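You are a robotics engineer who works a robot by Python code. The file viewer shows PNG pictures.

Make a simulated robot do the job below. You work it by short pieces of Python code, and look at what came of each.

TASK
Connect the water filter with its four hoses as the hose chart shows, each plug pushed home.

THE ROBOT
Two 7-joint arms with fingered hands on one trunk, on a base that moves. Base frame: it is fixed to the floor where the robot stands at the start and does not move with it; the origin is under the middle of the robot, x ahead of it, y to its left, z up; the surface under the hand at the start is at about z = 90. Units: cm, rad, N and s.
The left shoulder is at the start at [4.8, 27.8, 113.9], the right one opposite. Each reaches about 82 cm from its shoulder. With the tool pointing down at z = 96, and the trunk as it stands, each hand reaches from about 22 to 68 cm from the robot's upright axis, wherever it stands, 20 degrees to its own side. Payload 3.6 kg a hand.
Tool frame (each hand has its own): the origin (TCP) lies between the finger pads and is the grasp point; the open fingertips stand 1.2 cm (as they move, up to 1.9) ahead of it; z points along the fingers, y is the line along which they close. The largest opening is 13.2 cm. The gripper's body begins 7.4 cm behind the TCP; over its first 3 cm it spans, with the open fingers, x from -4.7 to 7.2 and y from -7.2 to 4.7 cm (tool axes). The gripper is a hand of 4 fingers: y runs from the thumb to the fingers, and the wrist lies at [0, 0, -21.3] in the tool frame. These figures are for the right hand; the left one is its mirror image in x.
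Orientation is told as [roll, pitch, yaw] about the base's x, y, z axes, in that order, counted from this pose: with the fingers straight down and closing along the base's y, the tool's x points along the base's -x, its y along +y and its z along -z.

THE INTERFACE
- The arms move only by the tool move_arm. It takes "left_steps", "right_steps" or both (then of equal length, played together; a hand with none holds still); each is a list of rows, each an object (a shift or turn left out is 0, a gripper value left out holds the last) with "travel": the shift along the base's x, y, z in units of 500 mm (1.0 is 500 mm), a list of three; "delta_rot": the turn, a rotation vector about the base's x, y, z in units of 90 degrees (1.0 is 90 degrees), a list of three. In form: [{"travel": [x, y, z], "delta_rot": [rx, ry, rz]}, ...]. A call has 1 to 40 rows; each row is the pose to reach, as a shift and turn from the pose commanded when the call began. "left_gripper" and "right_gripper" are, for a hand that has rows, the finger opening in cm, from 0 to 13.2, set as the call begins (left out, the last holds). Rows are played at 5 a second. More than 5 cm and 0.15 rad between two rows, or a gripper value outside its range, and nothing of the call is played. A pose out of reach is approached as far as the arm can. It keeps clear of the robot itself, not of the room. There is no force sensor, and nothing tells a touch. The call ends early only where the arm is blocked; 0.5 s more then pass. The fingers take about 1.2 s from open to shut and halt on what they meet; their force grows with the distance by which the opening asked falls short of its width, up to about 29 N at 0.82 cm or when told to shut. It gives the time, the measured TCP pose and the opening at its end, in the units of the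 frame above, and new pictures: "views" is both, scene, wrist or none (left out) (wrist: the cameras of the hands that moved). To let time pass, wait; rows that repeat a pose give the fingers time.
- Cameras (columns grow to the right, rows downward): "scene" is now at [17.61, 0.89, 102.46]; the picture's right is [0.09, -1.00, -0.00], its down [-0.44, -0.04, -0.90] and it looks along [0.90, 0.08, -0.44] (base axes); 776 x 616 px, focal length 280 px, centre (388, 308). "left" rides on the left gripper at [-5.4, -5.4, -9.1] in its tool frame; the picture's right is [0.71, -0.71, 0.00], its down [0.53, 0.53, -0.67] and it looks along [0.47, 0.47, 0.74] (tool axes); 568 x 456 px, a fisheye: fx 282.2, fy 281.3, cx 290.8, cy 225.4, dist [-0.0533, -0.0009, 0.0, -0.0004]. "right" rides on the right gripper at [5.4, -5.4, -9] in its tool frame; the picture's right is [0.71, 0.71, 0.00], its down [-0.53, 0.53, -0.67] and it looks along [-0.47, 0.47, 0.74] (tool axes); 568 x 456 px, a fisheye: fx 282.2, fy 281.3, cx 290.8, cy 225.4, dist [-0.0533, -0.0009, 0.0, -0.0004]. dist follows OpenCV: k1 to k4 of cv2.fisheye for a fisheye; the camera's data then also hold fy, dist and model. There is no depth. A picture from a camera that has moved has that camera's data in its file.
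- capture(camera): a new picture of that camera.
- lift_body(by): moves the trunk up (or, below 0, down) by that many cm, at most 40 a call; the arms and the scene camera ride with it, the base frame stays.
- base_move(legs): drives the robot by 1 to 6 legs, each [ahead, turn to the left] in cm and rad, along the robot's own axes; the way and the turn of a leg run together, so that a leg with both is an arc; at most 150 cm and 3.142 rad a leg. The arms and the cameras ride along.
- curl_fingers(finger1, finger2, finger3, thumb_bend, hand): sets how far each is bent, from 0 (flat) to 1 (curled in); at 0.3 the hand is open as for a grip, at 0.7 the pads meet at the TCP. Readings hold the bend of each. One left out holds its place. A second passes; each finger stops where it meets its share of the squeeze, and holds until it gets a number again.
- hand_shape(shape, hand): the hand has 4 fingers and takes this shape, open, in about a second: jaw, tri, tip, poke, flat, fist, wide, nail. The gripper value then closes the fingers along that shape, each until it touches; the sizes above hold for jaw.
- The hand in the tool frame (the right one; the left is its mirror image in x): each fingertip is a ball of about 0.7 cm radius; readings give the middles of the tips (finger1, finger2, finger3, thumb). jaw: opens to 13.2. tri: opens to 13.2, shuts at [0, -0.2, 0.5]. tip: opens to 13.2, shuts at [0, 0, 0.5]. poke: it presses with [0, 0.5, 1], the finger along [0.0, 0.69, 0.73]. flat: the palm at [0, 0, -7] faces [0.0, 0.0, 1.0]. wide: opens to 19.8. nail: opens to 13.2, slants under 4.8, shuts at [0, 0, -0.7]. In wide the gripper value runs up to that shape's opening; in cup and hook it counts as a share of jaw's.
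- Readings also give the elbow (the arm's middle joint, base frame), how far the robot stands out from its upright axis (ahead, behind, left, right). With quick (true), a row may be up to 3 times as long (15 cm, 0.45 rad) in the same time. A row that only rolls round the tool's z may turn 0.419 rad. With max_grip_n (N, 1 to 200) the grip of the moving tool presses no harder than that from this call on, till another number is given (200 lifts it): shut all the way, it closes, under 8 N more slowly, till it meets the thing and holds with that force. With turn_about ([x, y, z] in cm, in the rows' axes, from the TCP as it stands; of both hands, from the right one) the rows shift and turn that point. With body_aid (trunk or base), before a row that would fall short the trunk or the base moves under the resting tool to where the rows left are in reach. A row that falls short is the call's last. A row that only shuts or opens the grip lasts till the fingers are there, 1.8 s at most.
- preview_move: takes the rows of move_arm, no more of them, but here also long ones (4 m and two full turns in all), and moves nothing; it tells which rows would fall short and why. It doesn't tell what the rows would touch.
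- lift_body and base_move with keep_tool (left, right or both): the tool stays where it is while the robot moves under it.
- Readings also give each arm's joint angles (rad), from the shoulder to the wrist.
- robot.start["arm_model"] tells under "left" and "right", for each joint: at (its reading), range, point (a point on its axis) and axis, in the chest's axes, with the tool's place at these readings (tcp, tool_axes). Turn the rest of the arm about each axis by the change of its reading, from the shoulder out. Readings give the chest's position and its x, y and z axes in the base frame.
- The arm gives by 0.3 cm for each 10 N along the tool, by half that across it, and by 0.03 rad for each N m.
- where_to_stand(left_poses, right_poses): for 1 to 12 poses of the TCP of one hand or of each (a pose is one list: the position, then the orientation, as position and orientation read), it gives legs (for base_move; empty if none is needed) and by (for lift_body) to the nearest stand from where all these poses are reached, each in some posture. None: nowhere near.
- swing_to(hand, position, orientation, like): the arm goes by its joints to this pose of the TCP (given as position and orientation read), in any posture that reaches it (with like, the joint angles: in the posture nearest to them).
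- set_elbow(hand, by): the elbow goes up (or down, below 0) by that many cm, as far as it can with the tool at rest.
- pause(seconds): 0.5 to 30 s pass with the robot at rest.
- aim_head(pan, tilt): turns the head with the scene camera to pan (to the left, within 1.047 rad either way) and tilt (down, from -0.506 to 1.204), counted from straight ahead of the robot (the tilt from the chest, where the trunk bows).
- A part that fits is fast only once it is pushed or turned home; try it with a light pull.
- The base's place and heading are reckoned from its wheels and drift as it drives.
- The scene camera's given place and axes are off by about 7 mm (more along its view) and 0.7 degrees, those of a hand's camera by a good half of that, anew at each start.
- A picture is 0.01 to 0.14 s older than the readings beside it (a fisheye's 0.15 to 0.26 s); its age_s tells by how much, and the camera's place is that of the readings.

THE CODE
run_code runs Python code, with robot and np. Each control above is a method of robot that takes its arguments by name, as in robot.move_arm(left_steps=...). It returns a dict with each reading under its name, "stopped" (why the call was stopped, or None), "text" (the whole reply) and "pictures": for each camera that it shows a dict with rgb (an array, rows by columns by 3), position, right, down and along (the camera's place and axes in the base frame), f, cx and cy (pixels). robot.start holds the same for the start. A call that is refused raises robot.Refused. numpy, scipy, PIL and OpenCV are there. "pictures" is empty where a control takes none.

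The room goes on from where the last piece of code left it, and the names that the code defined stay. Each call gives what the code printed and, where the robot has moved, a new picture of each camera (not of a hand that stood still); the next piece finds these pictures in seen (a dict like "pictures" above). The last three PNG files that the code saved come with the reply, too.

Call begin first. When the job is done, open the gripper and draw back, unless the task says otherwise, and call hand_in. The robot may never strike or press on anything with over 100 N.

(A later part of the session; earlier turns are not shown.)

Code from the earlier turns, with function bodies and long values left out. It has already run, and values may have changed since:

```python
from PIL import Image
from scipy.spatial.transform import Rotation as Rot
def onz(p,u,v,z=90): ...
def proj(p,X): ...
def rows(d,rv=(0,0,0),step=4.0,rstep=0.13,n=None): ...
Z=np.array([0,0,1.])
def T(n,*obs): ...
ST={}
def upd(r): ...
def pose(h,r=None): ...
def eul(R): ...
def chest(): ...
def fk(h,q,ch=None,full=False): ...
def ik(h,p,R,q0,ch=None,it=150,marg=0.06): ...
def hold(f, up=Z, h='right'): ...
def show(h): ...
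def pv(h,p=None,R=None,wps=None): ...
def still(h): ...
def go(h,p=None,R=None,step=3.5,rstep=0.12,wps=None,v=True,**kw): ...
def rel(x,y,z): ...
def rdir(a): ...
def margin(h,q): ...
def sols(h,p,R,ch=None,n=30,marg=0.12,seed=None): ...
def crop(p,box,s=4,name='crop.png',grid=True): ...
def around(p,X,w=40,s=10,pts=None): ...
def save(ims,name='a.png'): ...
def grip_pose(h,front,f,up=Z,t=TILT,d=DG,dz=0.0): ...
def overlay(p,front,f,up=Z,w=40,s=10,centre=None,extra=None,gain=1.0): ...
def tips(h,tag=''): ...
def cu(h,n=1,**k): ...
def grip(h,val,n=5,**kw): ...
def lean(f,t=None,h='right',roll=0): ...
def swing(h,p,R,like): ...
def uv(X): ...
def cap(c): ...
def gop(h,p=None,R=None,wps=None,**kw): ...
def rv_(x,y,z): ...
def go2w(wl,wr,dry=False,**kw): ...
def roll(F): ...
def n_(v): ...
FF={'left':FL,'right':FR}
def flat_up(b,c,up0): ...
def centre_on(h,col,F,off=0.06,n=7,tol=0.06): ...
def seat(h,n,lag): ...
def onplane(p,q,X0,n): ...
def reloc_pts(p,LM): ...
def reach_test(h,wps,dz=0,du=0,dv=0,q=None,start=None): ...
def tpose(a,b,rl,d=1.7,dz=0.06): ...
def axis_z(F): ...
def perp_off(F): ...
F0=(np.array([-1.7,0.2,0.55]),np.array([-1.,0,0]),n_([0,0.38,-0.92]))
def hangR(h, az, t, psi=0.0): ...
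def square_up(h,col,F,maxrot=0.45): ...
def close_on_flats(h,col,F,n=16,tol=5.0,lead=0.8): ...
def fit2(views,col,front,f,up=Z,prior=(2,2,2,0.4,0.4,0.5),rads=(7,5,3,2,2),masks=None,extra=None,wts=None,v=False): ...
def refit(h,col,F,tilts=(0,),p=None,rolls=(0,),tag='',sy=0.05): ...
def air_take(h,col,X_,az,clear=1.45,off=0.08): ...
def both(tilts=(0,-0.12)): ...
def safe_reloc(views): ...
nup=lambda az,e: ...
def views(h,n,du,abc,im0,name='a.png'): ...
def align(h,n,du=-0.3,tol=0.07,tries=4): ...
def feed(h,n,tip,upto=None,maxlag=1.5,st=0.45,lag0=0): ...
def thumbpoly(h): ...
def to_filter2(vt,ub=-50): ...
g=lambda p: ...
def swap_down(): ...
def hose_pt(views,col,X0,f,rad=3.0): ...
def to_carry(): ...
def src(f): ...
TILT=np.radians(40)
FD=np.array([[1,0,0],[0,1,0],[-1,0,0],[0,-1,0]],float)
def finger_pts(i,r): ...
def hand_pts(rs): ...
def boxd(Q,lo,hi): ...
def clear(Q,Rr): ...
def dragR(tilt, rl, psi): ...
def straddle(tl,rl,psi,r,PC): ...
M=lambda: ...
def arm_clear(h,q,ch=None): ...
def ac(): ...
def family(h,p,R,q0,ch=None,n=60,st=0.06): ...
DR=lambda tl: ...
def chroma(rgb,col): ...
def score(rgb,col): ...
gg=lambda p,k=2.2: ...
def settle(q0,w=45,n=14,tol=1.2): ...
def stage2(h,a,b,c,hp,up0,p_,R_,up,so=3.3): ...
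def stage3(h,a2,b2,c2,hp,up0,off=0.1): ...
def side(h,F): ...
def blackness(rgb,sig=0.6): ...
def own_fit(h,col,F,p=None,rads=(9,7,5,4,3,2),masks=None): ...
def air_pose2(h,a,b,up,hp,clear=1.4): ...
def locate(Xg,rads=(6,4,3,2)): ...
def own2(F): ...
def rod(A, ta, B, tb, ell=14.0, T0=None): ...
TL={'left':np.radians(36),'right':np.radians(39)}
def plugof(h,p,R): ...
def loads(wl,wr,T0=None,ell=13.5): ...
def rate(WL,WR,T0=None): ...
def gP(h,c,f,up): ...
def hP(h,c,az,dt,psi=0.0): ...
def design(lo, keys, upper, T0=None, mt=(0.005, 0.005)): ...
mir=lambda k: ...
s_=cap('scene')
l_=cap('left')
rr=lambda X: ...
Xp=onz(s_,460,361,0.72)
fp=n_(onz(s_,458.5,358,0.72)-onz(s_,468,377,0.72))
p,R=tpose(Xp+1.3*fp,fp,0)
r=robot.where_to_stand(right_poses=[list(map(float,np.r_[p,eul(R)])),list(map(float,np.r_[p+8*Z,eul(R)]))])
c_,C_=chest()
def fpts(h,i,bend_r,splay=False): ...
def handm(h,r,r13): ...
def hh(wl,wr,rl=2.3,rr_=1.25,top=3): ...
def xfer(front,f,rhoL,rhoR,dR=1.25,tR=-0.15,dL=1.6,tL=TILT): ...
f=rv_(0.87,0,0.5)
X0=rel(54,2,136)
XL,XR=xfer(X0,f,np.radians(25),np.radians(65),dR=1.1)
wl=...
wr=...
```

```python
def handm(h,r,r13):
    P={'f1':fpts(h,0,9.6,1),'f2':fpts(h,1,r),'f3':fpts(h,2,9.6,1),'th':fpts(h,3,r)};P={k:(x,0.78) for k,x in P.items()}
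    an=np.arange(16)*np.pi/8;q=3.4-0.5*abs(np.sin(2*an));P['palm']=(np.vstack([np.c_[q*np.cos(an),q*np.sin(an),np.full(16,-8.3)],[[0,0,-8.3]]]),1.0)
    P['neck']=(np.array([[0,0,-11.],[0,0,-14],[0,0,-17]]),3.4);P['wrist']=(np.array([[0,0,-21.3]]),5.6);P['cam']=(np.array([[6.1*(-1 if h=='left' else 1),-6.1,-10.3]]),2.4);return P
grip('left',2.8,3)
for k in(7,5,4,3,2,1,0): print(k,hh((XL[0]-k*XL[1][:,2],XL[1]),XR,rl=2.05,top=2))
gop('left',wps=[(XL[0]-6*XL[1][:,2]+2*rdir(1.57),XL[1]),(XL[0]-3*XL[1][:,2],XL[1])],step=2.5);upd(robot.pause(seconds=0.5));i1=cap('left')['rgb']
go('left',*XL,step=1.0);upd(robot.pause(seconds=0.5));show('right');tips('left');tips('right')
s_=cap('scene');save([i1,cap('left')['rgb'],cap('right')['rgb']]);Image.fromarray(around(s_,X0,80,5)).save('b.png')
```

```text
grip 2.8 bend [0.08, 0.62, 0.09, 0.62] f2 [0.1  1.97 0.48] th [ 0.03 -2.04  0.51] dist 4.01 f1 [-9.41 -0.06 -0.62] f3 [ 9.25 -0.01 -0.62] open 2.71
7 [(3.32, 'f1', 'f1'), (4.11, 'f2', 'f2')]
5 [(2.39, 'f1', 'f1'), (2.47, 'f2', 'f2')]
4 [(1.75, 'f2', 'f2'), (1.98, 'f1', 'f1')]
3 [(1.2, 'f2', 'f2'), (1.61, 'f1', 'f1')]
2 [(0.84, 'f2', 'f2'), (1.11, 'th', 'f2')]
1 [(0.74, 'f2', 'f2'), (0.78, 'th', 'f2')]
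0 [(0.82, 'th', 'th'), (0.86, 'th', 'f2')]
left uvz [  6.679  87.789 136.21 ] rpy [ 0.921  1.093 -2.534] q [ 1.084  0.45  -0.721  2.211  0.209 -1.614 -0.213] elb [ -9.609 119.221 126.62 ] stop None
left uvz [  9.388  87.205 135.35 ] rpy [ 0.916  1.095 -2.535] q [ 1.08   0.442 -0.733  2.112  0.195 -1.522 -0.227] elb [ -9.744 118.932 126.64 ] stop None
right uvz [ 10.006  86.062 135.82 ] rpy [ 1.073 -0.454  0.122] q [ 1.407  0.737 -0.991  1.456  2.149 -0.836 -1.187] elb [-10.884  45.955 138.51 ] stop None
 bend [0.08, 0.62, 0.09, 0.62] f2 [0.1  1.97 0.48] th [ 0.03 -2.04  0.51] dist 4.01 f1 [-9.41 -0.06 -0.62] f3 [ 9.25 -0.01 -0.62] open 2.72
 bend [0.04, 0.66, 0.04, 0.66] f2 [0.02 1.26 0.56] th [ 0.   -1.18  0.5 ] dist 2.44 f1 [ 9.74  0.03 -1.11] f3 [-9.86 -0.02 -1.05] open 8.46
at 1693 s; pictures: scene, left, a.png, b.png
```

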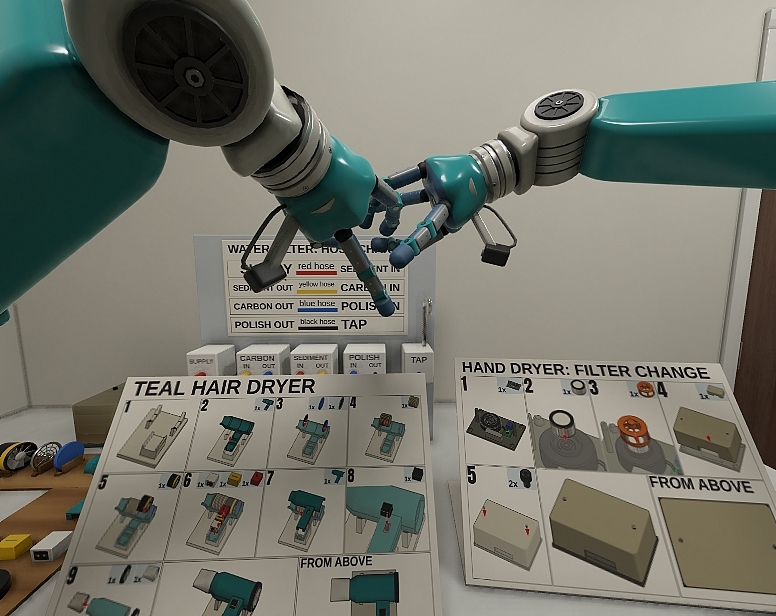

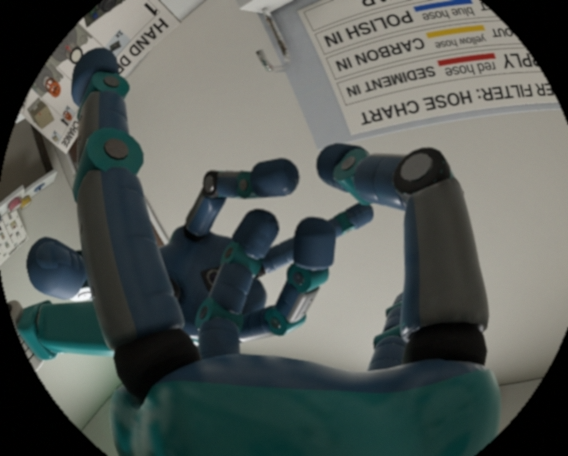

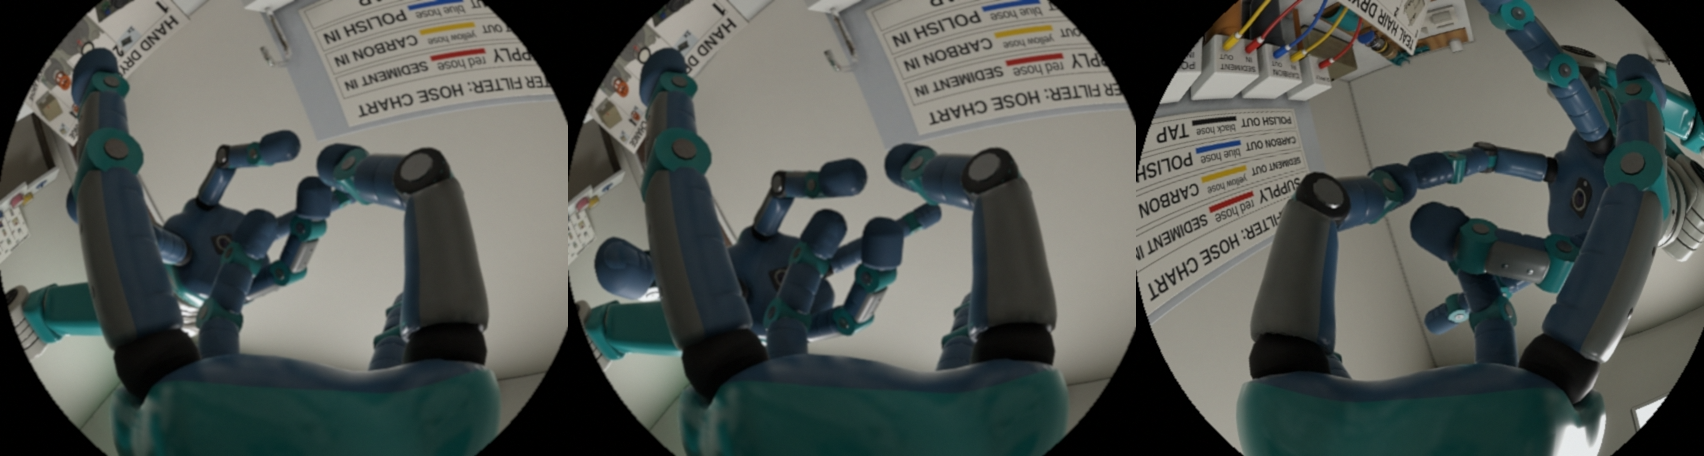

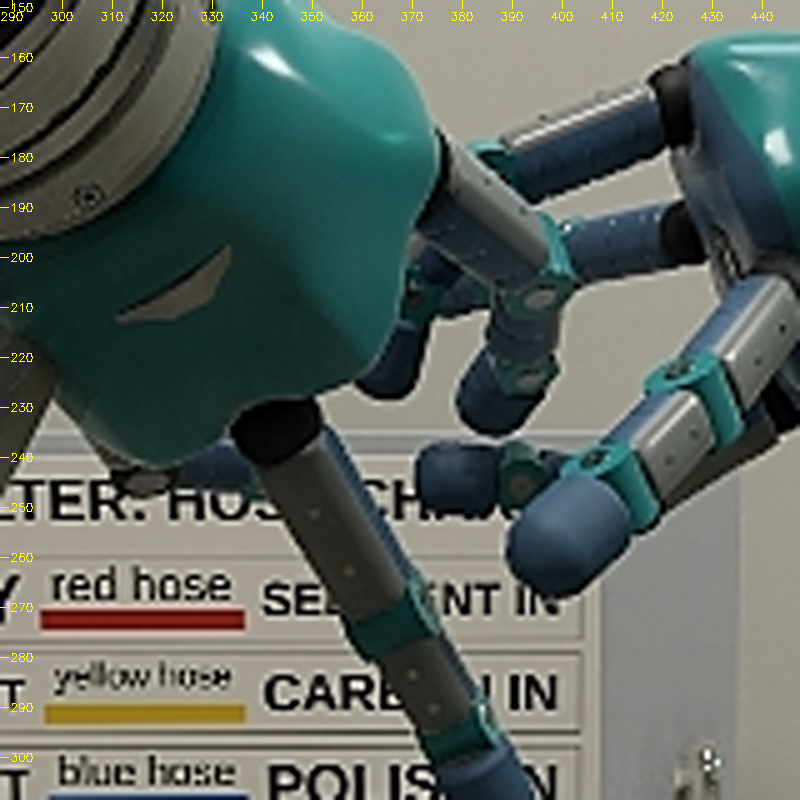

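```python
go('left',wps=[(XL[0]-4*XL[1][:,2],XL[1]),(XL[0]-7*XL[1][:,2]+7*rdir(1.57),XL[1])],step=2,v=False)
upd(robot.move_arm(left_steps=rows([0,0,0],n=2),right_steps=rows([0,0,0],n=2),left_gripper=3.4,right_gripper=2.7))
wl=[(rel(48,26,134),lean(rdir(0.2),0.6,'left')),(rel(38,40,124),lean(rdir(0.5),0.2,'left')),(rel(22,50,112),lean(rdir(0.8),0.0,'left'))]
wr=[(rel(52,-16,134),lean(rdir(0),0.4,roll=0.5)),(rel(41,-34,123),lean(rdir(0),0.15)),(rel(26,-42,102),hold(rdir(0.08)))]
for h,w in(('left',wl),('right',wr)): reach_test(h,w)
go2w(wl,wr,step=4,rstep=0.14);print(ST['stands out'])
```

```text
dz 0 du 0 dv 0 [(0.0, 0.06), (0.0, 0.06), (0.0, 0.24)] [-0.649  1.349  0.545  2.266  1.428 -1.591 -0.38 ] elbow [-47.177 144.518 133.106]
dz 0 du 0 dv 0 [(0.0, 0.7), (0.0, 0.4), (0.0, 0.19)] [ 1.11   1.674 -1.81   2.299  1.19  -0.885 -0.688] elbow [-32.975  27.627 142.36 ]
left uvz [-19.867 135.695 112.02 ] rpy [-0.003  0.008 -2.368] q [ 0.503  2.178 -1.108  2.33   1.688 -0.824 -0.386] elb [-41.052 140.988 152.92 ] stop None
right uvz [-18.243  43.65  102.01 ] rpy [-0.004  0.     0.055] q [ 1.07   1.669 -1.772  2.306  1.175 -0.897 -0.674] elb [-33.049  27.729 142.21 ] stop None
[36.5, 25.1, 62.4, 65.5]
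at 1700 s; pictures: scene, right, left
```

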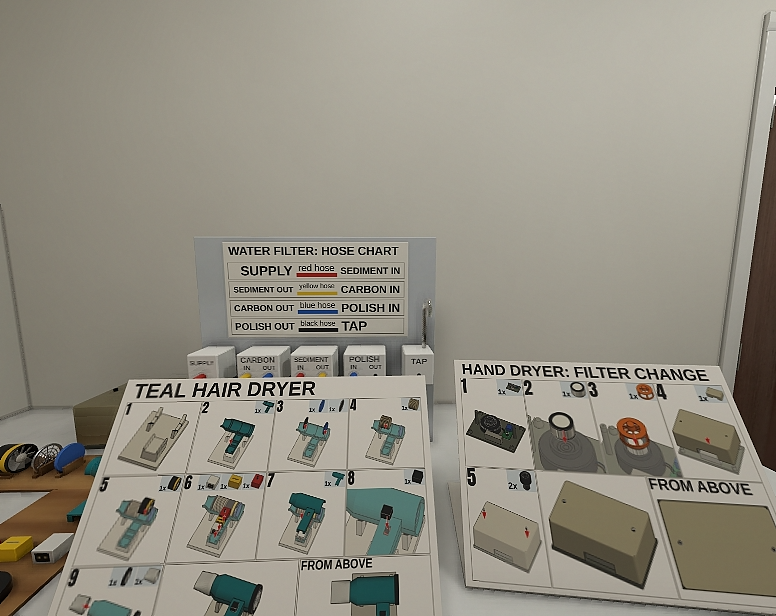

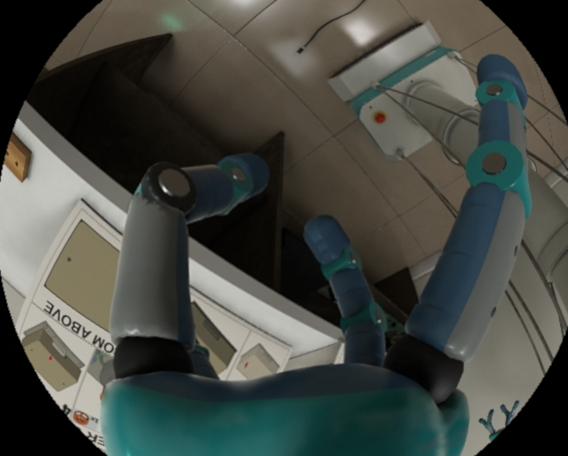

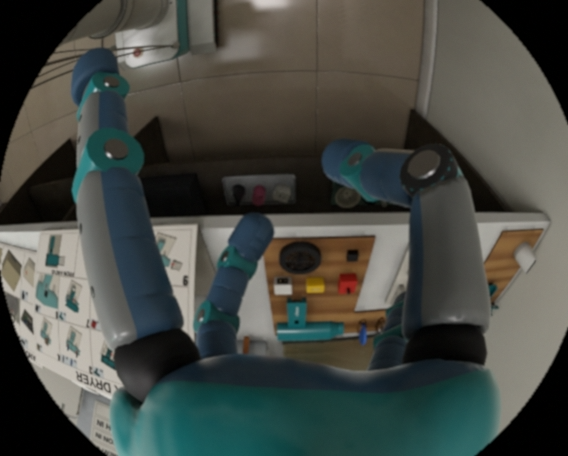

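```python
r=upd(robot.lift_body(by=-32));print(ST['stopped'],rr(np.array(ST['chest position'])),ST['chest axes'],ST['stands out'],ST['trunk travel left (down, up)'],rr(pose('right')[0]),rr(pose('left')[0]))
assert ST['stands out'][0]<40 and not ST['stopped']
r=upd(robot.lift_body(by=-20));print(ST['stopped'],rr(np.array(ST['chest position'])),ST['chest axes'],ST['stands out'],ST['trunk travel left (down, up)'],rr(pose('right')[0]),rr(pose('left')[0]))
upd(robot.aim_head(pan=-0.9,tilt=1.1))
```

```text
None [  1.595  -0.225 104.85 ] [[0.9359, -0.3437, -0.0777], [0.3447, 0.9387, 0.0], [0.073, -0.0268, 0.997]] [36.6, 25.2, 60.5, 66.1] [-32.4, 35.2] [ 25.878 -41.822  70.01 ] [22.029 49.95  80.23 ]
None [ 5.898 -0.258 84.78 ] [[0.9006, -0.3308, -0.2818], [0.3447, 0.9387, 0.0], [0.2646, -0.0972, 0.9595]] [36.6, 25.4, 58.0, 65.9] [-12.4, 55.2] [ 25.91  -41.938  50.15 ] [21.907 49.99  60.07 ]
at 1709 s; pictures: scene, right, left
```

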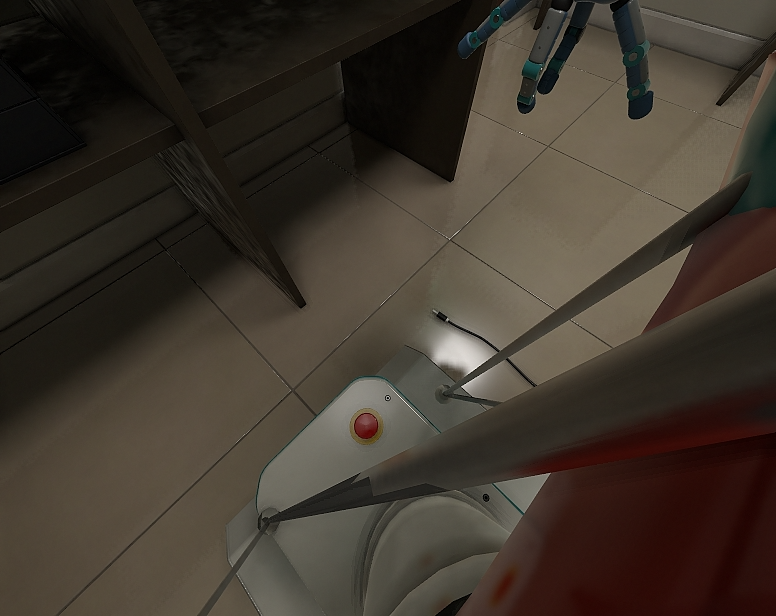

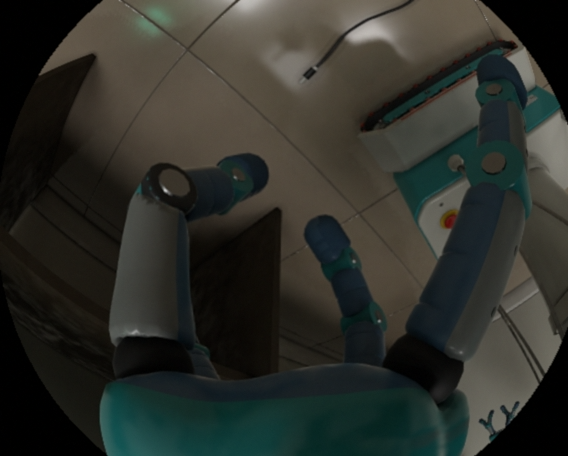

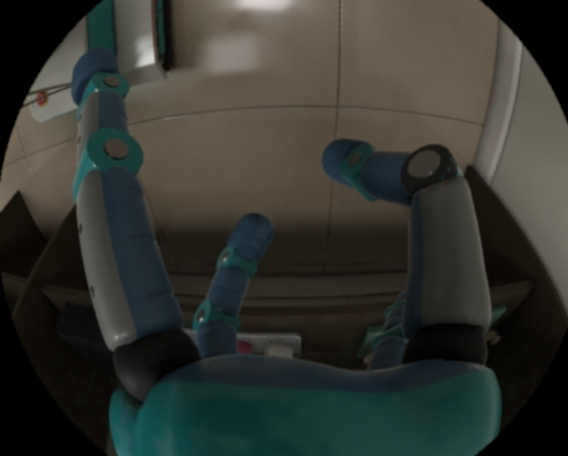

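```python
r=upd(robot.lift_body(by=-10.5));print(ST['stopped'],rr(np.array(ST['chest position'])),ST['chest axes'],ST['stands out'],ST['trunk travel left (down, up)'],rr(pose('right')[0]),rr(pose('left')[0]))
show('right')
V0=still('right');COL='black';COOL=0.0
p,R=tpose(Xp+1.3*fp,fp,0,d=1.15)
print(pv('right',wps=[(p+20*Z-2*rdir(1.57),R),(p+8*Z,R),(p,R)]))
reach_test('right',[(p+20*Z,R),(p+8*Z,R),(p,R)]);print(proj(V0,Xp))
```

```text
None [ 9.299 -0.152 73.93 ] [[0.8407, -0.309, -0.4447], [0.3449, 0.9386, 0.0], [0.4174, -0.1533, 0.8957]] [36.6, 25.4, 58.0, 57.1] [-1.9, 65.7] [ 25.985 -41.825  39.5  ] [21.671 49.936 49.15 ]
right uvz [-18.016  43.632  39.5  ] rpy [-0.006 -0.001  0.054] q [-0.4    2.445 -0.279  2.52   0.426 -0.389  0.29 ] elb [-16.399  35.84   88.88 ] stop None
right hand would fall short: row 2, 3, 4, 5, 6 (row 2: joint 1, 2 at its end (1 is at the shoulder); short by 2.4 cm and 0.0 rad; another posture of the arm reaches the last pose; with body_aid the robot looks for a place from which the rows are in reach)
right fingertips at the last pose, as now bent (base frame): [[18.1, 24.8, 2.2], [27.8, 24.2, 0.7], [36.6, 19.8, 2.1], [26.8, 20.3, 0.7]]
dz 0 du 0 dv 0 [(0.393, 0.06), (0.852, 0.06), (1.159, 0.06)] [-1.092  2.506  0.236  2.212  0.138 -0.413  0.592] elbow [-12.138  35.422  78.792]
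[313.742  81.184]
at 1712 s; pictures: scene, right, left
```

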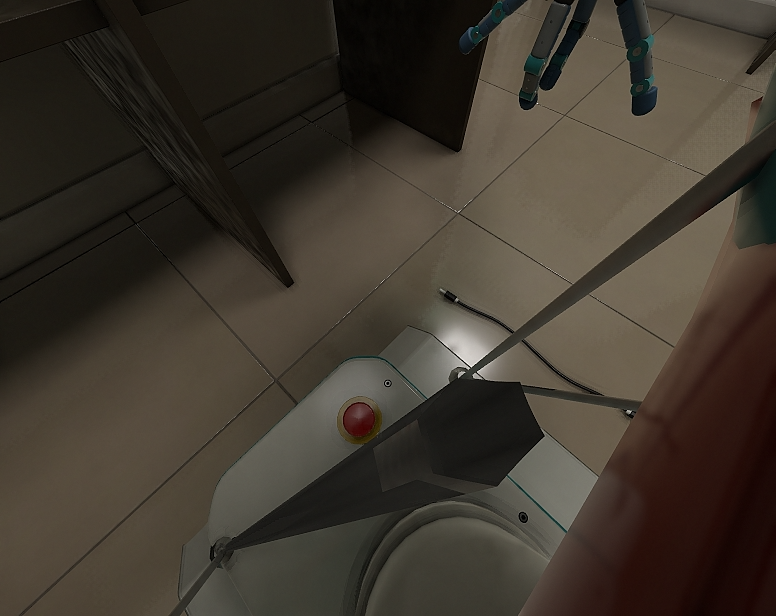

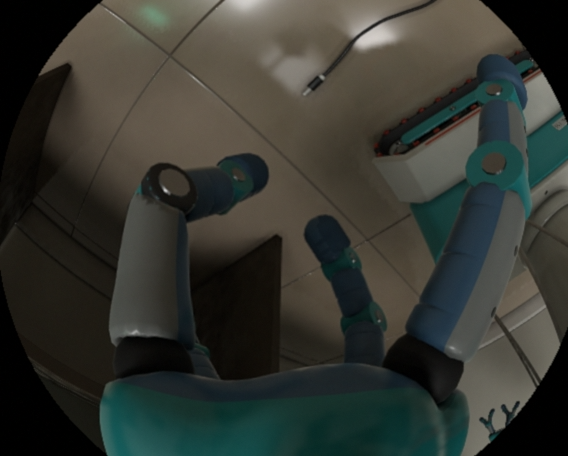

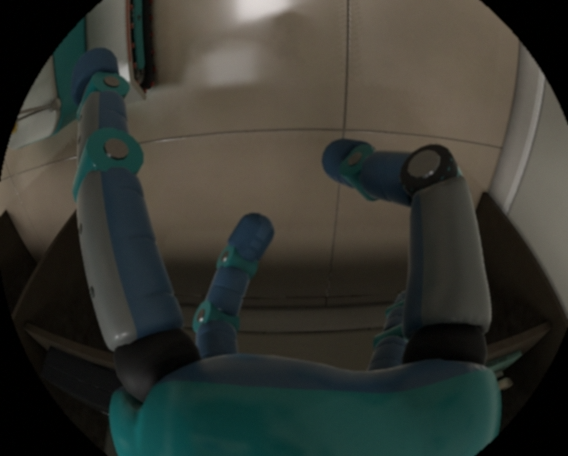

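```python
q0=np.array(ST['right_joint angles'])
S=sols('right',p,R,n=60,marg=0.15);print(len(S))
Ph=p+20*Z-4*rdir(1.57)
for q in sorted(S,key=lambda q:(np.sign(q[5]),q[2]))[::3]:
    q2,e=ik('right',Ph,R,q);path=[fk('right',q0+(q2-q0)*k,None,True) for k in np.linspace(0,1,12)]
    tp=np.array([rr(x[0]) for x in path]);el=np.array([rr(x[2][3]) for x in path])
    print(q.round(2),rr(fk('right',q,None,True)[2][3]).round(0),'| hi',q2.round(2),'%.3f'%e,'tcp',tp.min(0).round(0),tp.max(0).round(0),'elb xmax %.0f'%el[:,0].max())
```

```text
39
[ 1.09  0.64 -2.42  1.2  -0.04 -0.34  0.91] [ 30. -41.  51.] | hi [ 1.48  1.24 -2.5   2.07  0.03 -0.59  0.54] 0.000 tcp [ 22. -49.  21.] [ 27. -40.  40.] elb xmax 32
[ 1.03  0.7  -2.27  1.2   0.09 -0.35  0.64] [ 29. -43.  51.] | hi [ 1.46  1.26 -2.47  2.07  0.06 -0.59  0.5 ] 0.000 tcp [ 22. -49.  21.] [ 27. -40.  40.] elb xmax 32
[ 0.17  0.44 -0.35  1.19  0.39 -0.79 -1.41] [  6. -41.  45.] | hi [-0.16  0.76 -0.12  2.05  0.56 -1.27 -1.28] 0.000 tcp [ 25. -48.  21.] [ 32. -41.  40.] elb xmax 28
[ 0.17  0.01  0.35  1.19  0.12 -0.91 -2.01] [  5. -30.  42.] | hi [-0.06  0.04  0.4   2.06  0.23 -1.59 -2.01] 0.000 tcp [ 25. -52.  21.] [ 40. -41.  40.] elb xmax 28
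[ 0.25 -0.13  0.63  1.2   0.01 -0.93 -2.24] [  7. -26.  42.] | hi [ 0.07 -0.2   0.63  2.07  0.07 -1.63 -2.29] 0.000 tcp [ 25. -56.  21.] [ 45. -41.  43.] elb xmax 28
[ 1.08 -0.18  2.4   1.2  -0.44 -0.71  2.85] [ 27. -21.  46.] | hi [ 1.4  -0.29  2.38  2.07 -0.48 -1.32  2.73] 0.000 tcp [ 20. -81.  21.] [ 57. -31. 100.] elb xmax 32
[ 1.09 -0.18  2.4   1.2  -0.44 -0.71  2.85] [ 27. -21.  46.] | hi [ 1.4  -0.29  2.38  2.07 -0.48 -1.32  2.73] 0.000 tcp [ 20. -81.  21.] [ 57. -31. 100.] elb xmax 32
[ 1.09 -0.17  2.42  1.2  -0.44 -0.7   2.84] [ 27. -21.  46.] | hi [ 1.41 -0.28  2.39  2.07 -0.49 -1.32  2.71] 0.000 tcp [ 19. -81.  21.] [ 57. -31. 100.] elb xmax 33
[ 0.7   0.82 -1.6   1.21 -2.68  0.46  2.85] [ 21. -47.  50.] | hi [ 0.75  1.45 -1.54  2.09 -2.69  0.71  2.91] 0.000 tcp [ 20. -42.  21.] [ 29. -39.  40.] elb xmax 28
[ 0.55  0.8  -1.31  1.21 -2.63  0.53  2.57] [ 18. -47.  49.] | hi [ 0.47  1.42 -1.19  2.08 -2.6   0.78  2.72] 0.000 tcp [ 21. -42.  21.] [ 29. -38.  40.] elb xmax 28
[ 0.26  0.61 -0.66  1.2  -2.67  0.71  2.  ] [  9. -44.  46.] | hi [-0.06  1.09 -0.42  2.06 -2.52  1.06  2.19] 0.000 tcp [ 23. -42.  21.] [ 29. -33.  40.] elb xmax 28
[ 0.2   0.52 -0.48  1.19 -2.71  0.76  1.84] [  7. -42.  45.] | hi [-0.13  0.9  -0.23  2.05 -2.55  1.19  2.  ] 0.000 tcp [ 24. -42.  21.] [ 29. -31.  40.] elb xmax 28
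[ 1.06 -0.2   2.35  1.2   2.71  0.72 -0.24] [ 26. -20.  46.] | hi [ 1.36 -0.32  2.33  2.07  2.67  1.34 -0.37] 0.001 tcp [  8. -76.  21.] [ 49. -21. 105.] elb xmax 31
at 1712 s; pictures: none, as the robot has not moved
```

```python
swing('right',Ph,R,[0.47,1.42,-1.19,2.08,0.54,-0.78,-0.42])
V0=still('right');print(proj(V0,Xp))
print(pv('right',wps=[(p+8*Z,R),(p,R)])[:200])
save([around(V0,Xp,50,6)])
```

```text
aim [ 0.473  1.423 -1.19   2.083  0.539 -0.782 -0.424] 0.0 0.43
right uvz [-19.616  44.401  21.25 ] rpy [ 0.001 -0.001  0.065] q [ 0.447  1.412 -1.162  2.079  0.543 -0.787 -0.445] elb [-27.822  27.657  64.6  ] stop None
[312.088 114.445]
every row is in reach
right fingertips at the last pose, as now bent (base frame): [[18.2, 24.6, 2.3], [28.0, 24.0, 0.8], [36.7, 19.5, 2.2], [26.9, 20.1, 0.8]]
at 1715 s; pictures: scene, right, a.png
```

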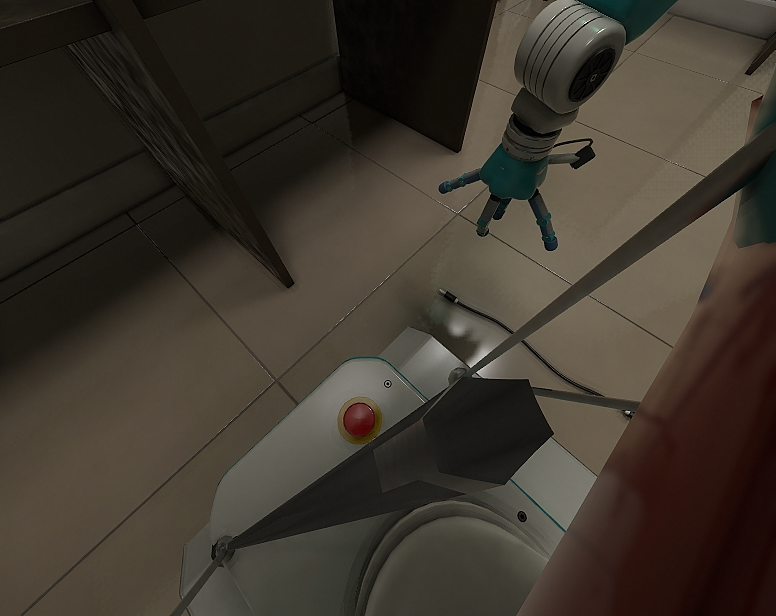

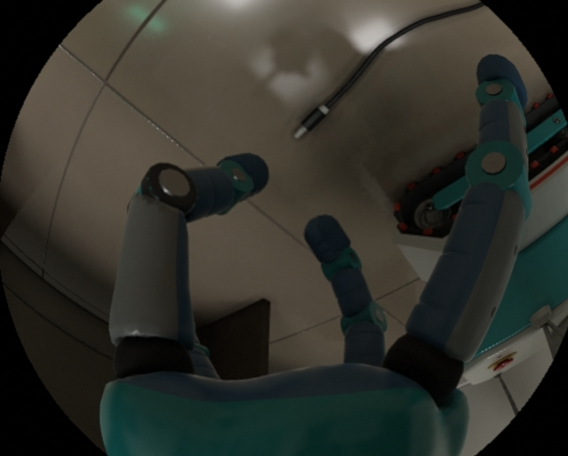

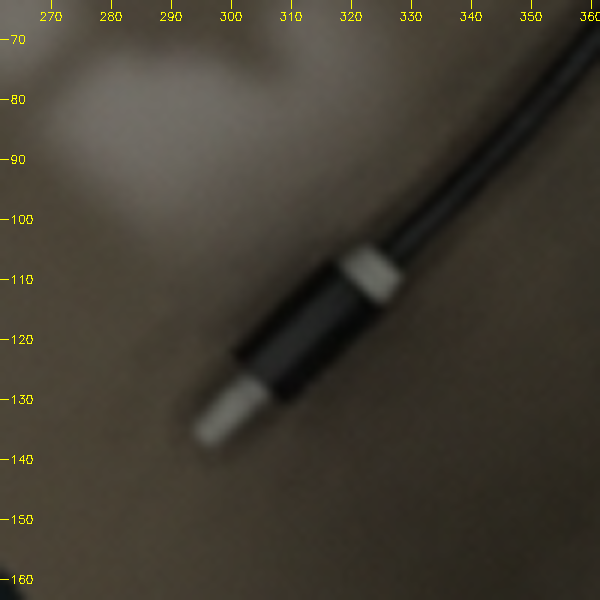

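```python
a=onz(V0,305.5,126.5,0.72);b=n_((a-onz(V0,321,111,0.72))*[1,1,0]);print(rr(a),b@rdir(1.57))
p,R=tpose(a,b,0,d=1.15)
gop('right',p+8*Z+1.5*b-1.0*R[:,1],R,step=3);upd(robot.pause(seconds=0.6));V1=still('right')
gop('right',p+3.3*Z+1.5*b-0.6*R[:,1],R,step=2);upd(robot.pause(seconds=0.6));V2=still('right')
BK=[16,42];q=proj(V2,a-1.3*b);print(q)
k=np.repeat((blackness(V2['rgb'])*255).astype(np.uint8)[...,None],3,2)
bx=(int(q[0])-52,int(q[1])-52,int(q[0])+52,int(q[1])+52)
save([around(gg(V1,3),proj(V1,a-1.3*b),52,4) if 0 else crop(gg(V1,3),(250,80,354,184),4,None),crop(gg(V2,3),bx,4,None),crop(k,bx,4,None)])
```

```text
[ 25.88  -36.517   0.72 ] 0.1672669065047433
right uvz [-17.393  47.853   9.27 ] rpy [0.002 0.    0.14 ] q [ 0.543  1.023 -1.246  1.602  0.529 -0.717 -0.613] elb [-26.562  33.148  54.07 ] stop None
right uvz [-17.348  48.533   4.66 ] rpy [0.002 0.    0.14 ] q [ 0.56   0.885 -1.274  1.374  0.539 -0.628 -0.661] elb [-25.792  36.12   50.58 ] stop None
[322.294 149.05 ]
at 1720 s; pictures: scene, right, a.png
```

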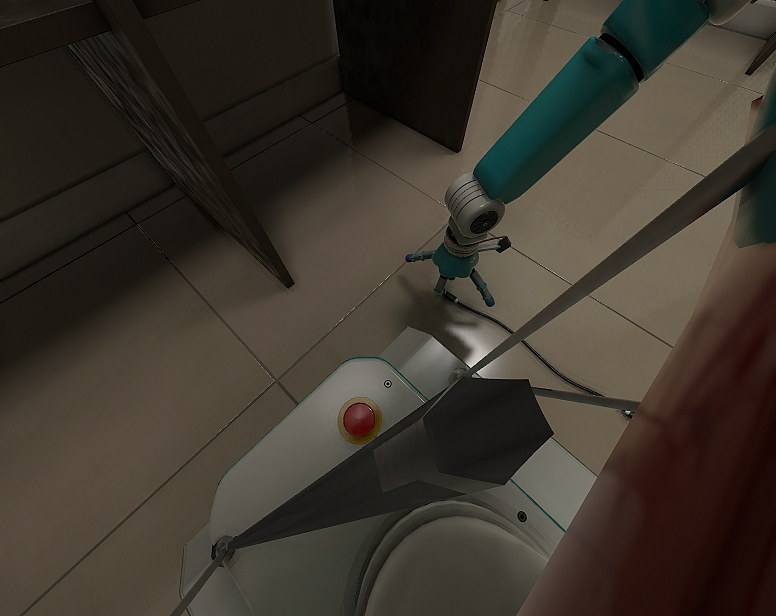

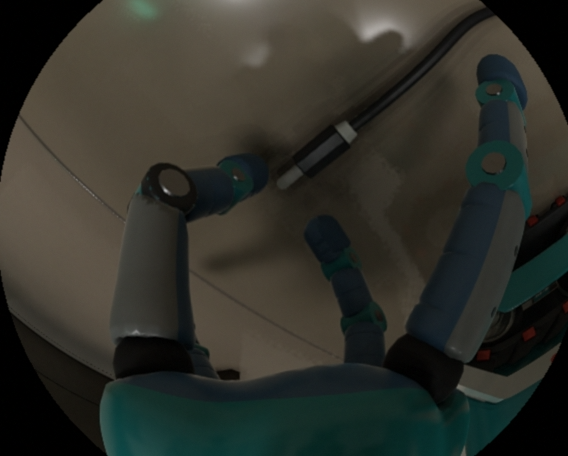

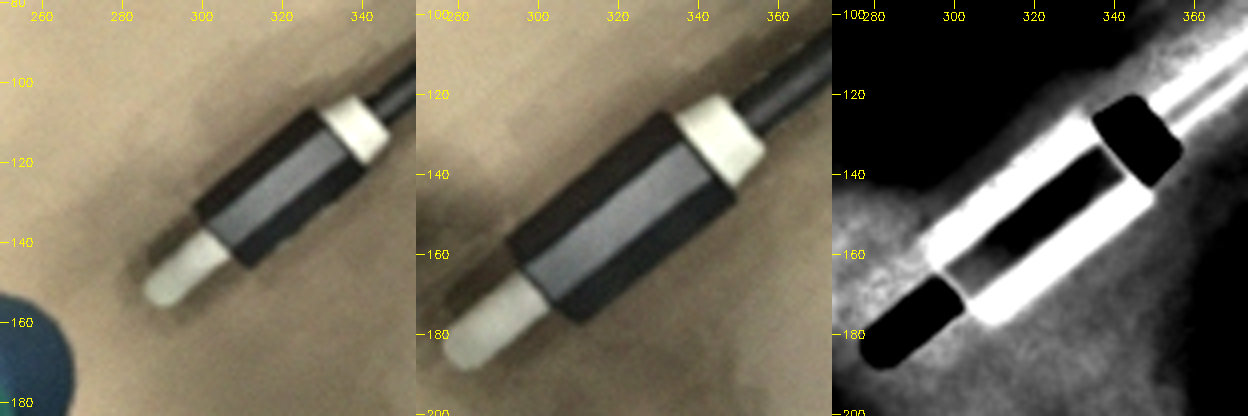

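```python
def bright(p,k):
    q=dict(p);q['rgb']=np.clip(p['rgb']*float(k),0,255).astype(np.uint8);return q
BK=[36,80];COOL=0.9
B1,B2=bright(V1,2.2),bright(V2,2.2)
for pr_ in((2,2,0.002,0.002,0.4,0.5),(2,2,2,0.002,0.4,0.5)):
    o=fit2([B1,B2],COL,a,b,Rot.from_rotvec(b*0.39).apply(Z),prior=pr_,rads=(7,5,4,3,2,2));print(rr(o[0]),o[1]@rdir(1.57),o[2],fit2.cost,len(fit2.ob))
o2=fit2([B2],COL,a,b,Rot.from_rotvec(b*0.39).apply(Z),prior=(2,2,0.002,0.002,0.4,0.5),rads=(7,5,4,3,2,2));print(rr(o2[0]),o2[1]@rdir(1.57),o2[2],fit2.cost,len(fit2.ob))
save([overlay(H,*o,centre=o[0]-1.3*o[1],s=5,w=45,gain=1.4) for H in(B1,B2)])
```

```text
[ 25.941 -36.47    0.717] 0.1619264487835596 [-0.081 -0.433  0.898] 0.11016193049252376 156
[ 25.883 -36.557   0.901] 0.1633369058384813 [-0.085 -0.453  0.887] 0.10079123926009499 158
[ 25.949 -36.487   0.717] 0.16202023710195113 [-0.075 -0.399  0.914] 0.06293004528772367 92
at 1720 s; pictures: a.png
```

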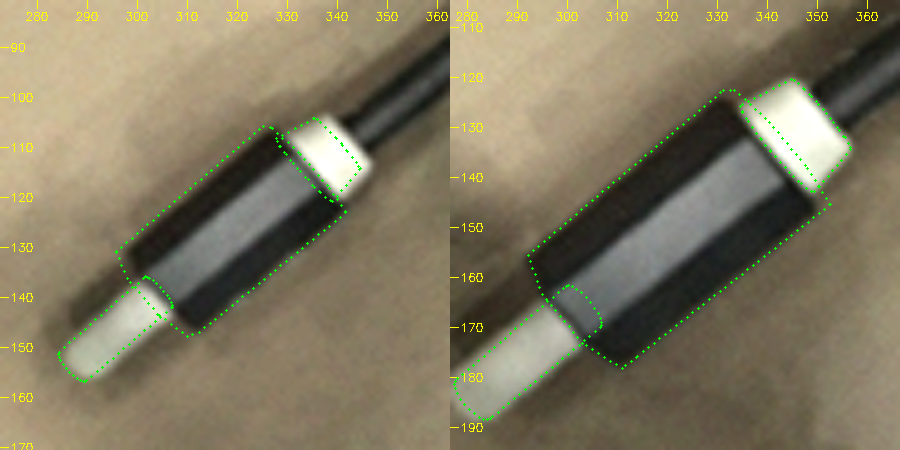

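```python
a,b,c=o2;b=n_(b*[1,1,0]);grip('right',2.5,2)
p,R=tpose(a,b,0,d=1.15,dz=0.02)
gop('right',wps=[(p+2.5*Z,R),(p+0.9*Z,R)],step=1.2,v=False);upd(robot.pause(seconds=0.6))
go('right',p,R,step=0.4);print('aim',uv(p));upd(robot.pause(seconds=0.5))
B3=bright(cap('right'),2.6);i1=overlay(B3,a,b,c,centre=a-1.3*b,s=4,w=52,gain=1.3)
grip('right',0.5,7,max_grip_n=5)
F0b=(np.array([-1.15,0.1,0.45]),F0[1],F0[2])
F=refit('right',COL,F0b,p=bright(cap('right'),2.6),rolls=(0,));save([i1,refit.im])
```

```text
grip 2.5 bend [0.06, 0.62, 0.05, 0.62] f2 [0.02 1.89 0.45] th [ 0.09 -1.85  0.52] dist 3.74 f1 [ 9.66  0.   -0.98] f3 [-9.57  0.   -0.91] open 2.5
right uvz [-19.088  48.779   1.26 ] rpy [0.002 0.004 0.138] q [ 0.545  0.78  -1.292  1.197  0.524 -0.543 -0.681] elb [-26.634  38.802  48.68 ] stop None
aim [-19.055  48.813   1.237]
grip 0.5 bend [0.21, 0.67, 0.19, 0.66] f2 [-0.01  1.11  0.46] th [ 0.03 -1.19  0.49] dist 2.30 f1 [8.14 0.07 0.05] f3 [-8.34  0.01 -0.06] open 1.19
 n 56 cost 0.078 roll -19.7 off -0.13 right front [-1.035  0.047  0.275] d 1.05 axis at pinch [0.012 0.046 0.37 ] tilt -5.2 yaw 0.0
at 1726 s; pictures: scene, right, a.png
```

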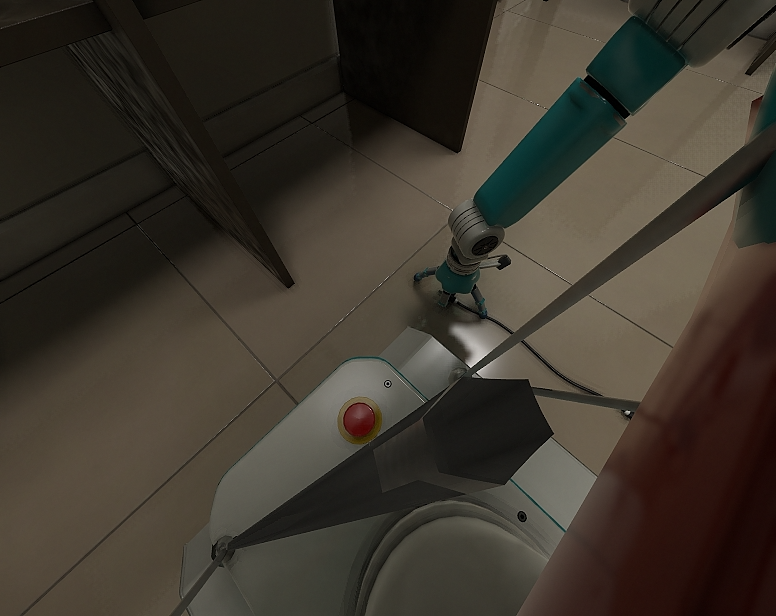

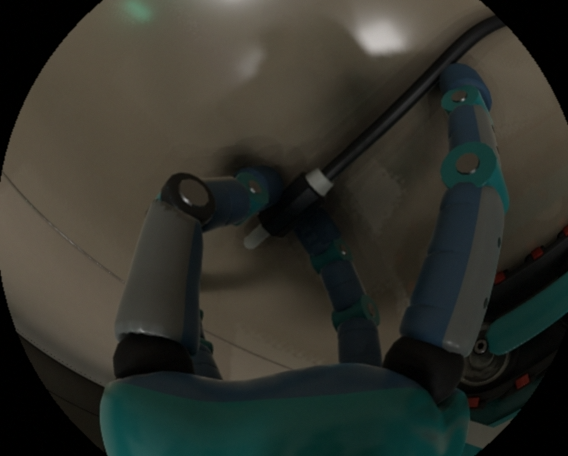

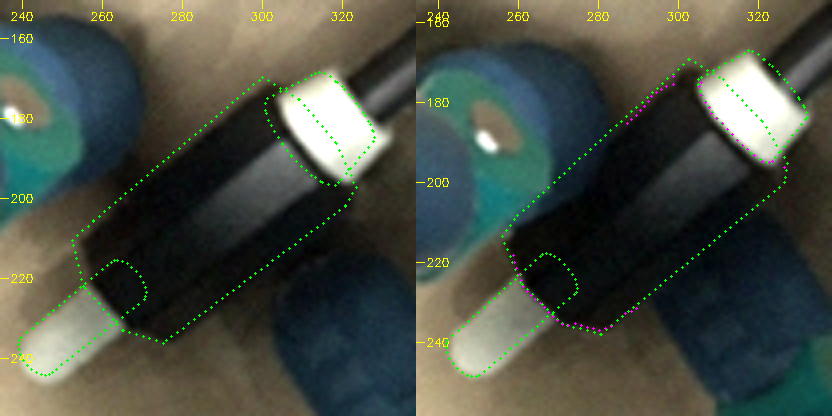

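```python
FF['right']=F
p,R=pose('right')
go('right',p+3.5*Z,R,step=1.0,v=False);grip('right',0.5,2,max_grip_n=12)
FF['right']=refit('right',COL,FF['right'],p=bright(cap('right'),2.2));i0=refit.im
gop('right',wps=[(rel(26,-39,10),lean(rdir(0.1),0.2)),(rel(27,-42,20),lean(rdir(0.05),0.5))],step=2.5);upd(robot.pause(seconds=0.5))
FF['right']=refit('right',COL,FF['right'],p=bright(cap('right'),2.2),tilts=(0,-0.1));save([i0,refit.im])
```

```text
grip 0.5 bend [0.27, 0.67, 0.27, 0.67] f2 [-0.02  1.19  0.54] th [ 0.03 -1.19  0.49] dist 2.38 f1 [7.69 0.   0.38] f3 [-7.56  0.11  0.23] open 1.06
 n 61 cost 0.072 roll 21.3 off -0.06 right front [-1.104  0.065  0.234] d 1.13 axis at pinch [0.007 0.102 0.443] tilt -10.6 yaw -1.9
right uvz [-17.123  43.427  19.98 ] rpy [ 0.003 -0.502  0.018] q [-0.094  1.183 -0.693  1.976 -0.342 -0.578 -0.072] elb [-39.562  29.013  61.16 ] stop None
 n 84 cost 0.070 roll -16.8 off -0.05 right front [-1.112  0.059  0.208] d 1.15 axis at pinch [0.008 0.097 0.447] tilt -12.1 yaw -1.9
at 1731 s; pictures: scene, right, a.png
```

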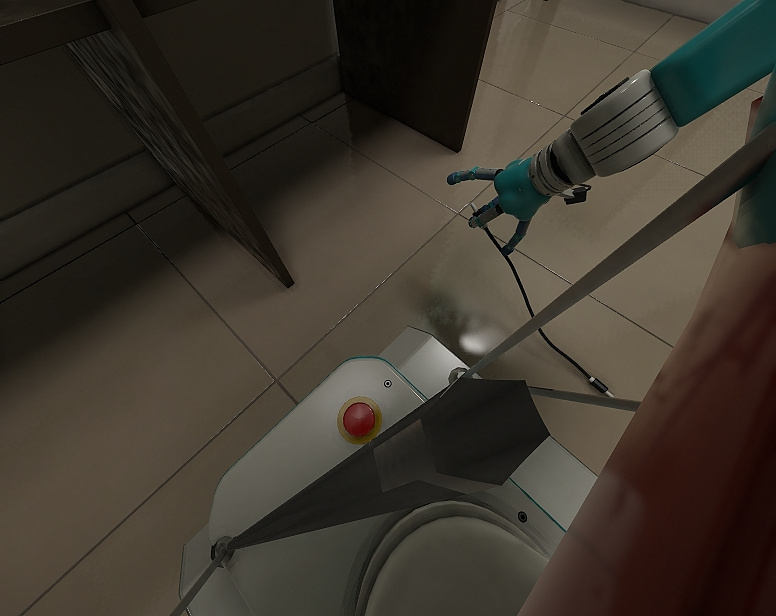

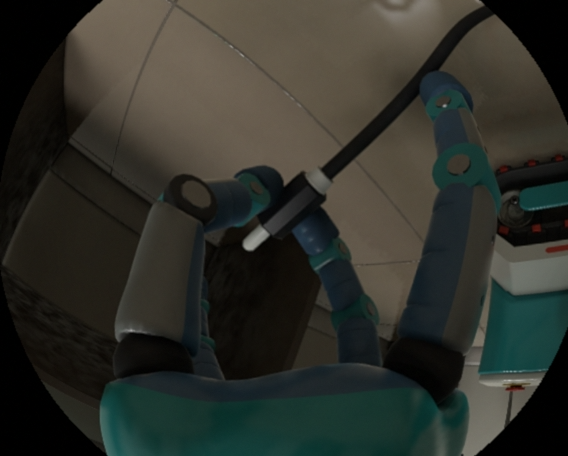

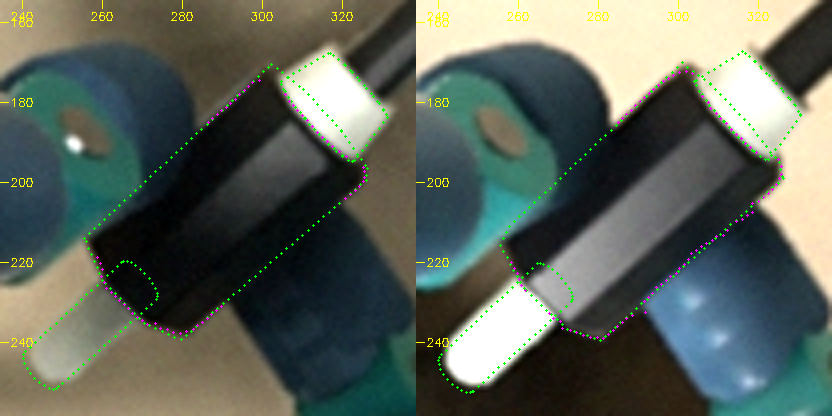

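```python
P0=pose('right')
for k in range(2):
    gop('right',wps=[(P0[0],lean(rdir(0.05),0.1)),(P0[0],lean(rdir(0.05),0.95)),(P0[0],lean(rdir(0.05),0.2)),(P0[0],lean(rdir(0.05),0.75))],rstep=0.14,v=False);upd(robot.pause(seconds=0.5))
    FF['right']=refit('right',COL,FF['right'],p=bright(cap('right'),2.0),tilts=(0,0.1))
save([refit.im])
```

```text
n 64 cost 0.089 roll -15.2 off -0.05 right front [-1.162 -0.01   0.086] d 1.23 axis at pinch [0.007 0.09  0.454] tilt -17.5 yaw -4.7
 n 64 cost 0.110 roll 19.8 off -0.13 right front [-1.146 -0.     0.052] d 1.22 axis at pinch [0.034 0.042 0.37 ] tilt -15.1 yaw -2.0
at 1748 s; pictures: scene, right, a.png
```

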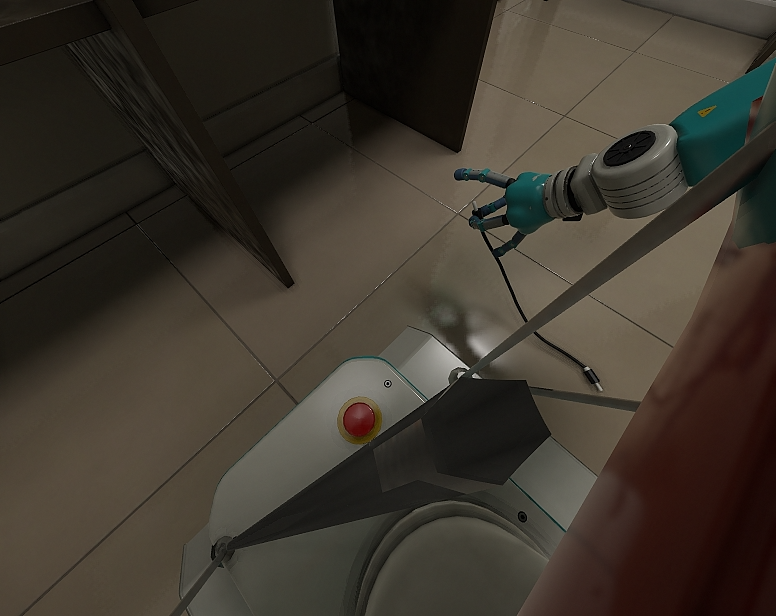

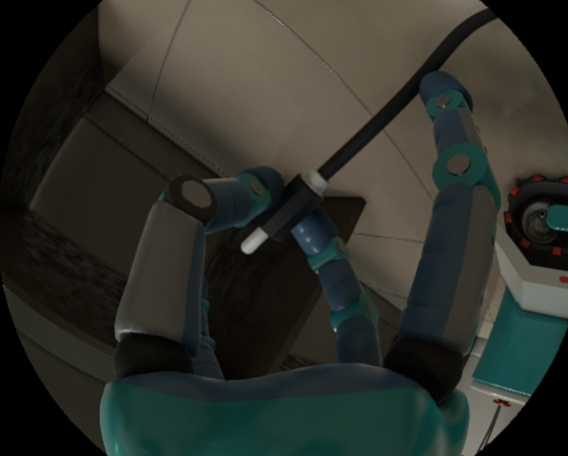

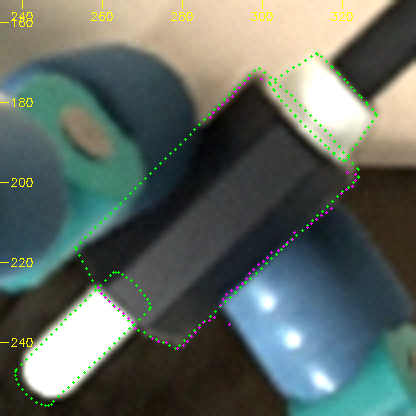

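```python
gop('right',rel(30,-43,24),lean(rdir(0.05),0.95),v=True)
for by in(22,20,20.6):
    r=upd(robot.lift_body(by=by));print(ST['stopped'],rr(np.array(ST['chest position'])),ST['stands out'],rr(pose('right')[0]),rr(pose('left')[0]));show('right')
    if ST['stopped']: break
upd(robot.aim_head(pan=-0.9,tilt=0.9))
BK=[28,75]
try: FF['right']=refit('right',COL,FF['right'],p=bright(cap('right'),1.5),tilts=(0,));save([refit.im])
except Exception as e: print(e)
```

```text
right uvz [-14.076  42.217  24.09 ] rpy [ 0.005 -0.955  0.021] q [-0.351  0.867 -0.333  1.866 -1.429 -0.367  0.593] elb [-48.849  34.607  58.52 ] stop None
None [ 3.022 -0.225 95.93 ] [35.6, 26.0, 60.6, 56.1] [ 29.927 -42.991  46.1  ] [21.686 49.984 70.98 ]
right uvz [-14.096  42.369  46.1  ] rpy [ 0.002 -0.958  0.022] q [-0.471  0.771 -0.3    1.81  -0.909 -0.204  0.016] elb [-53.398  37.515  77.12 ] stop None
None [  0.428  -0.152 115.97 ] [35.6, 26.0, 61.9, 55.8] [ 29.923 -42.982  66.16 ] [21.668 49.945 91.12 ]
right uvz [-14.099  42.379  66.16 ] rpy [ 0.004 -0.958  0.022] q [-0.503  0.766 -0.325  1.778 -0.63  -0.201 -0.262] elb [-54.54   37.773  95.73 ] stop None
None [ -0.094  -0.237 136.81 ] [35.6, 26.0, 62.2, 55.2] [ 29.975 -43.006  86.66 ] [ 21.677  50.066 111.76 ]
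right uvz [-14.048  42.354  86.66 ] rpy [ 0.004 -0.957  0.021] q [-0.511  0.744 -0.314  1.763 -0.527 -0.188 -0.384] elb [-55.076  38.236 115.88 ] stop None
 n 70 cost 0.054 roll -12.5 off -0.02 right front [-1.193  0.047  0.189] d 1.23 axis at pinch [0.004 0.057 0.484] tilt -13.8 yaw -0.4
at 1760 s; pictures: scene, right, left, a.png
```

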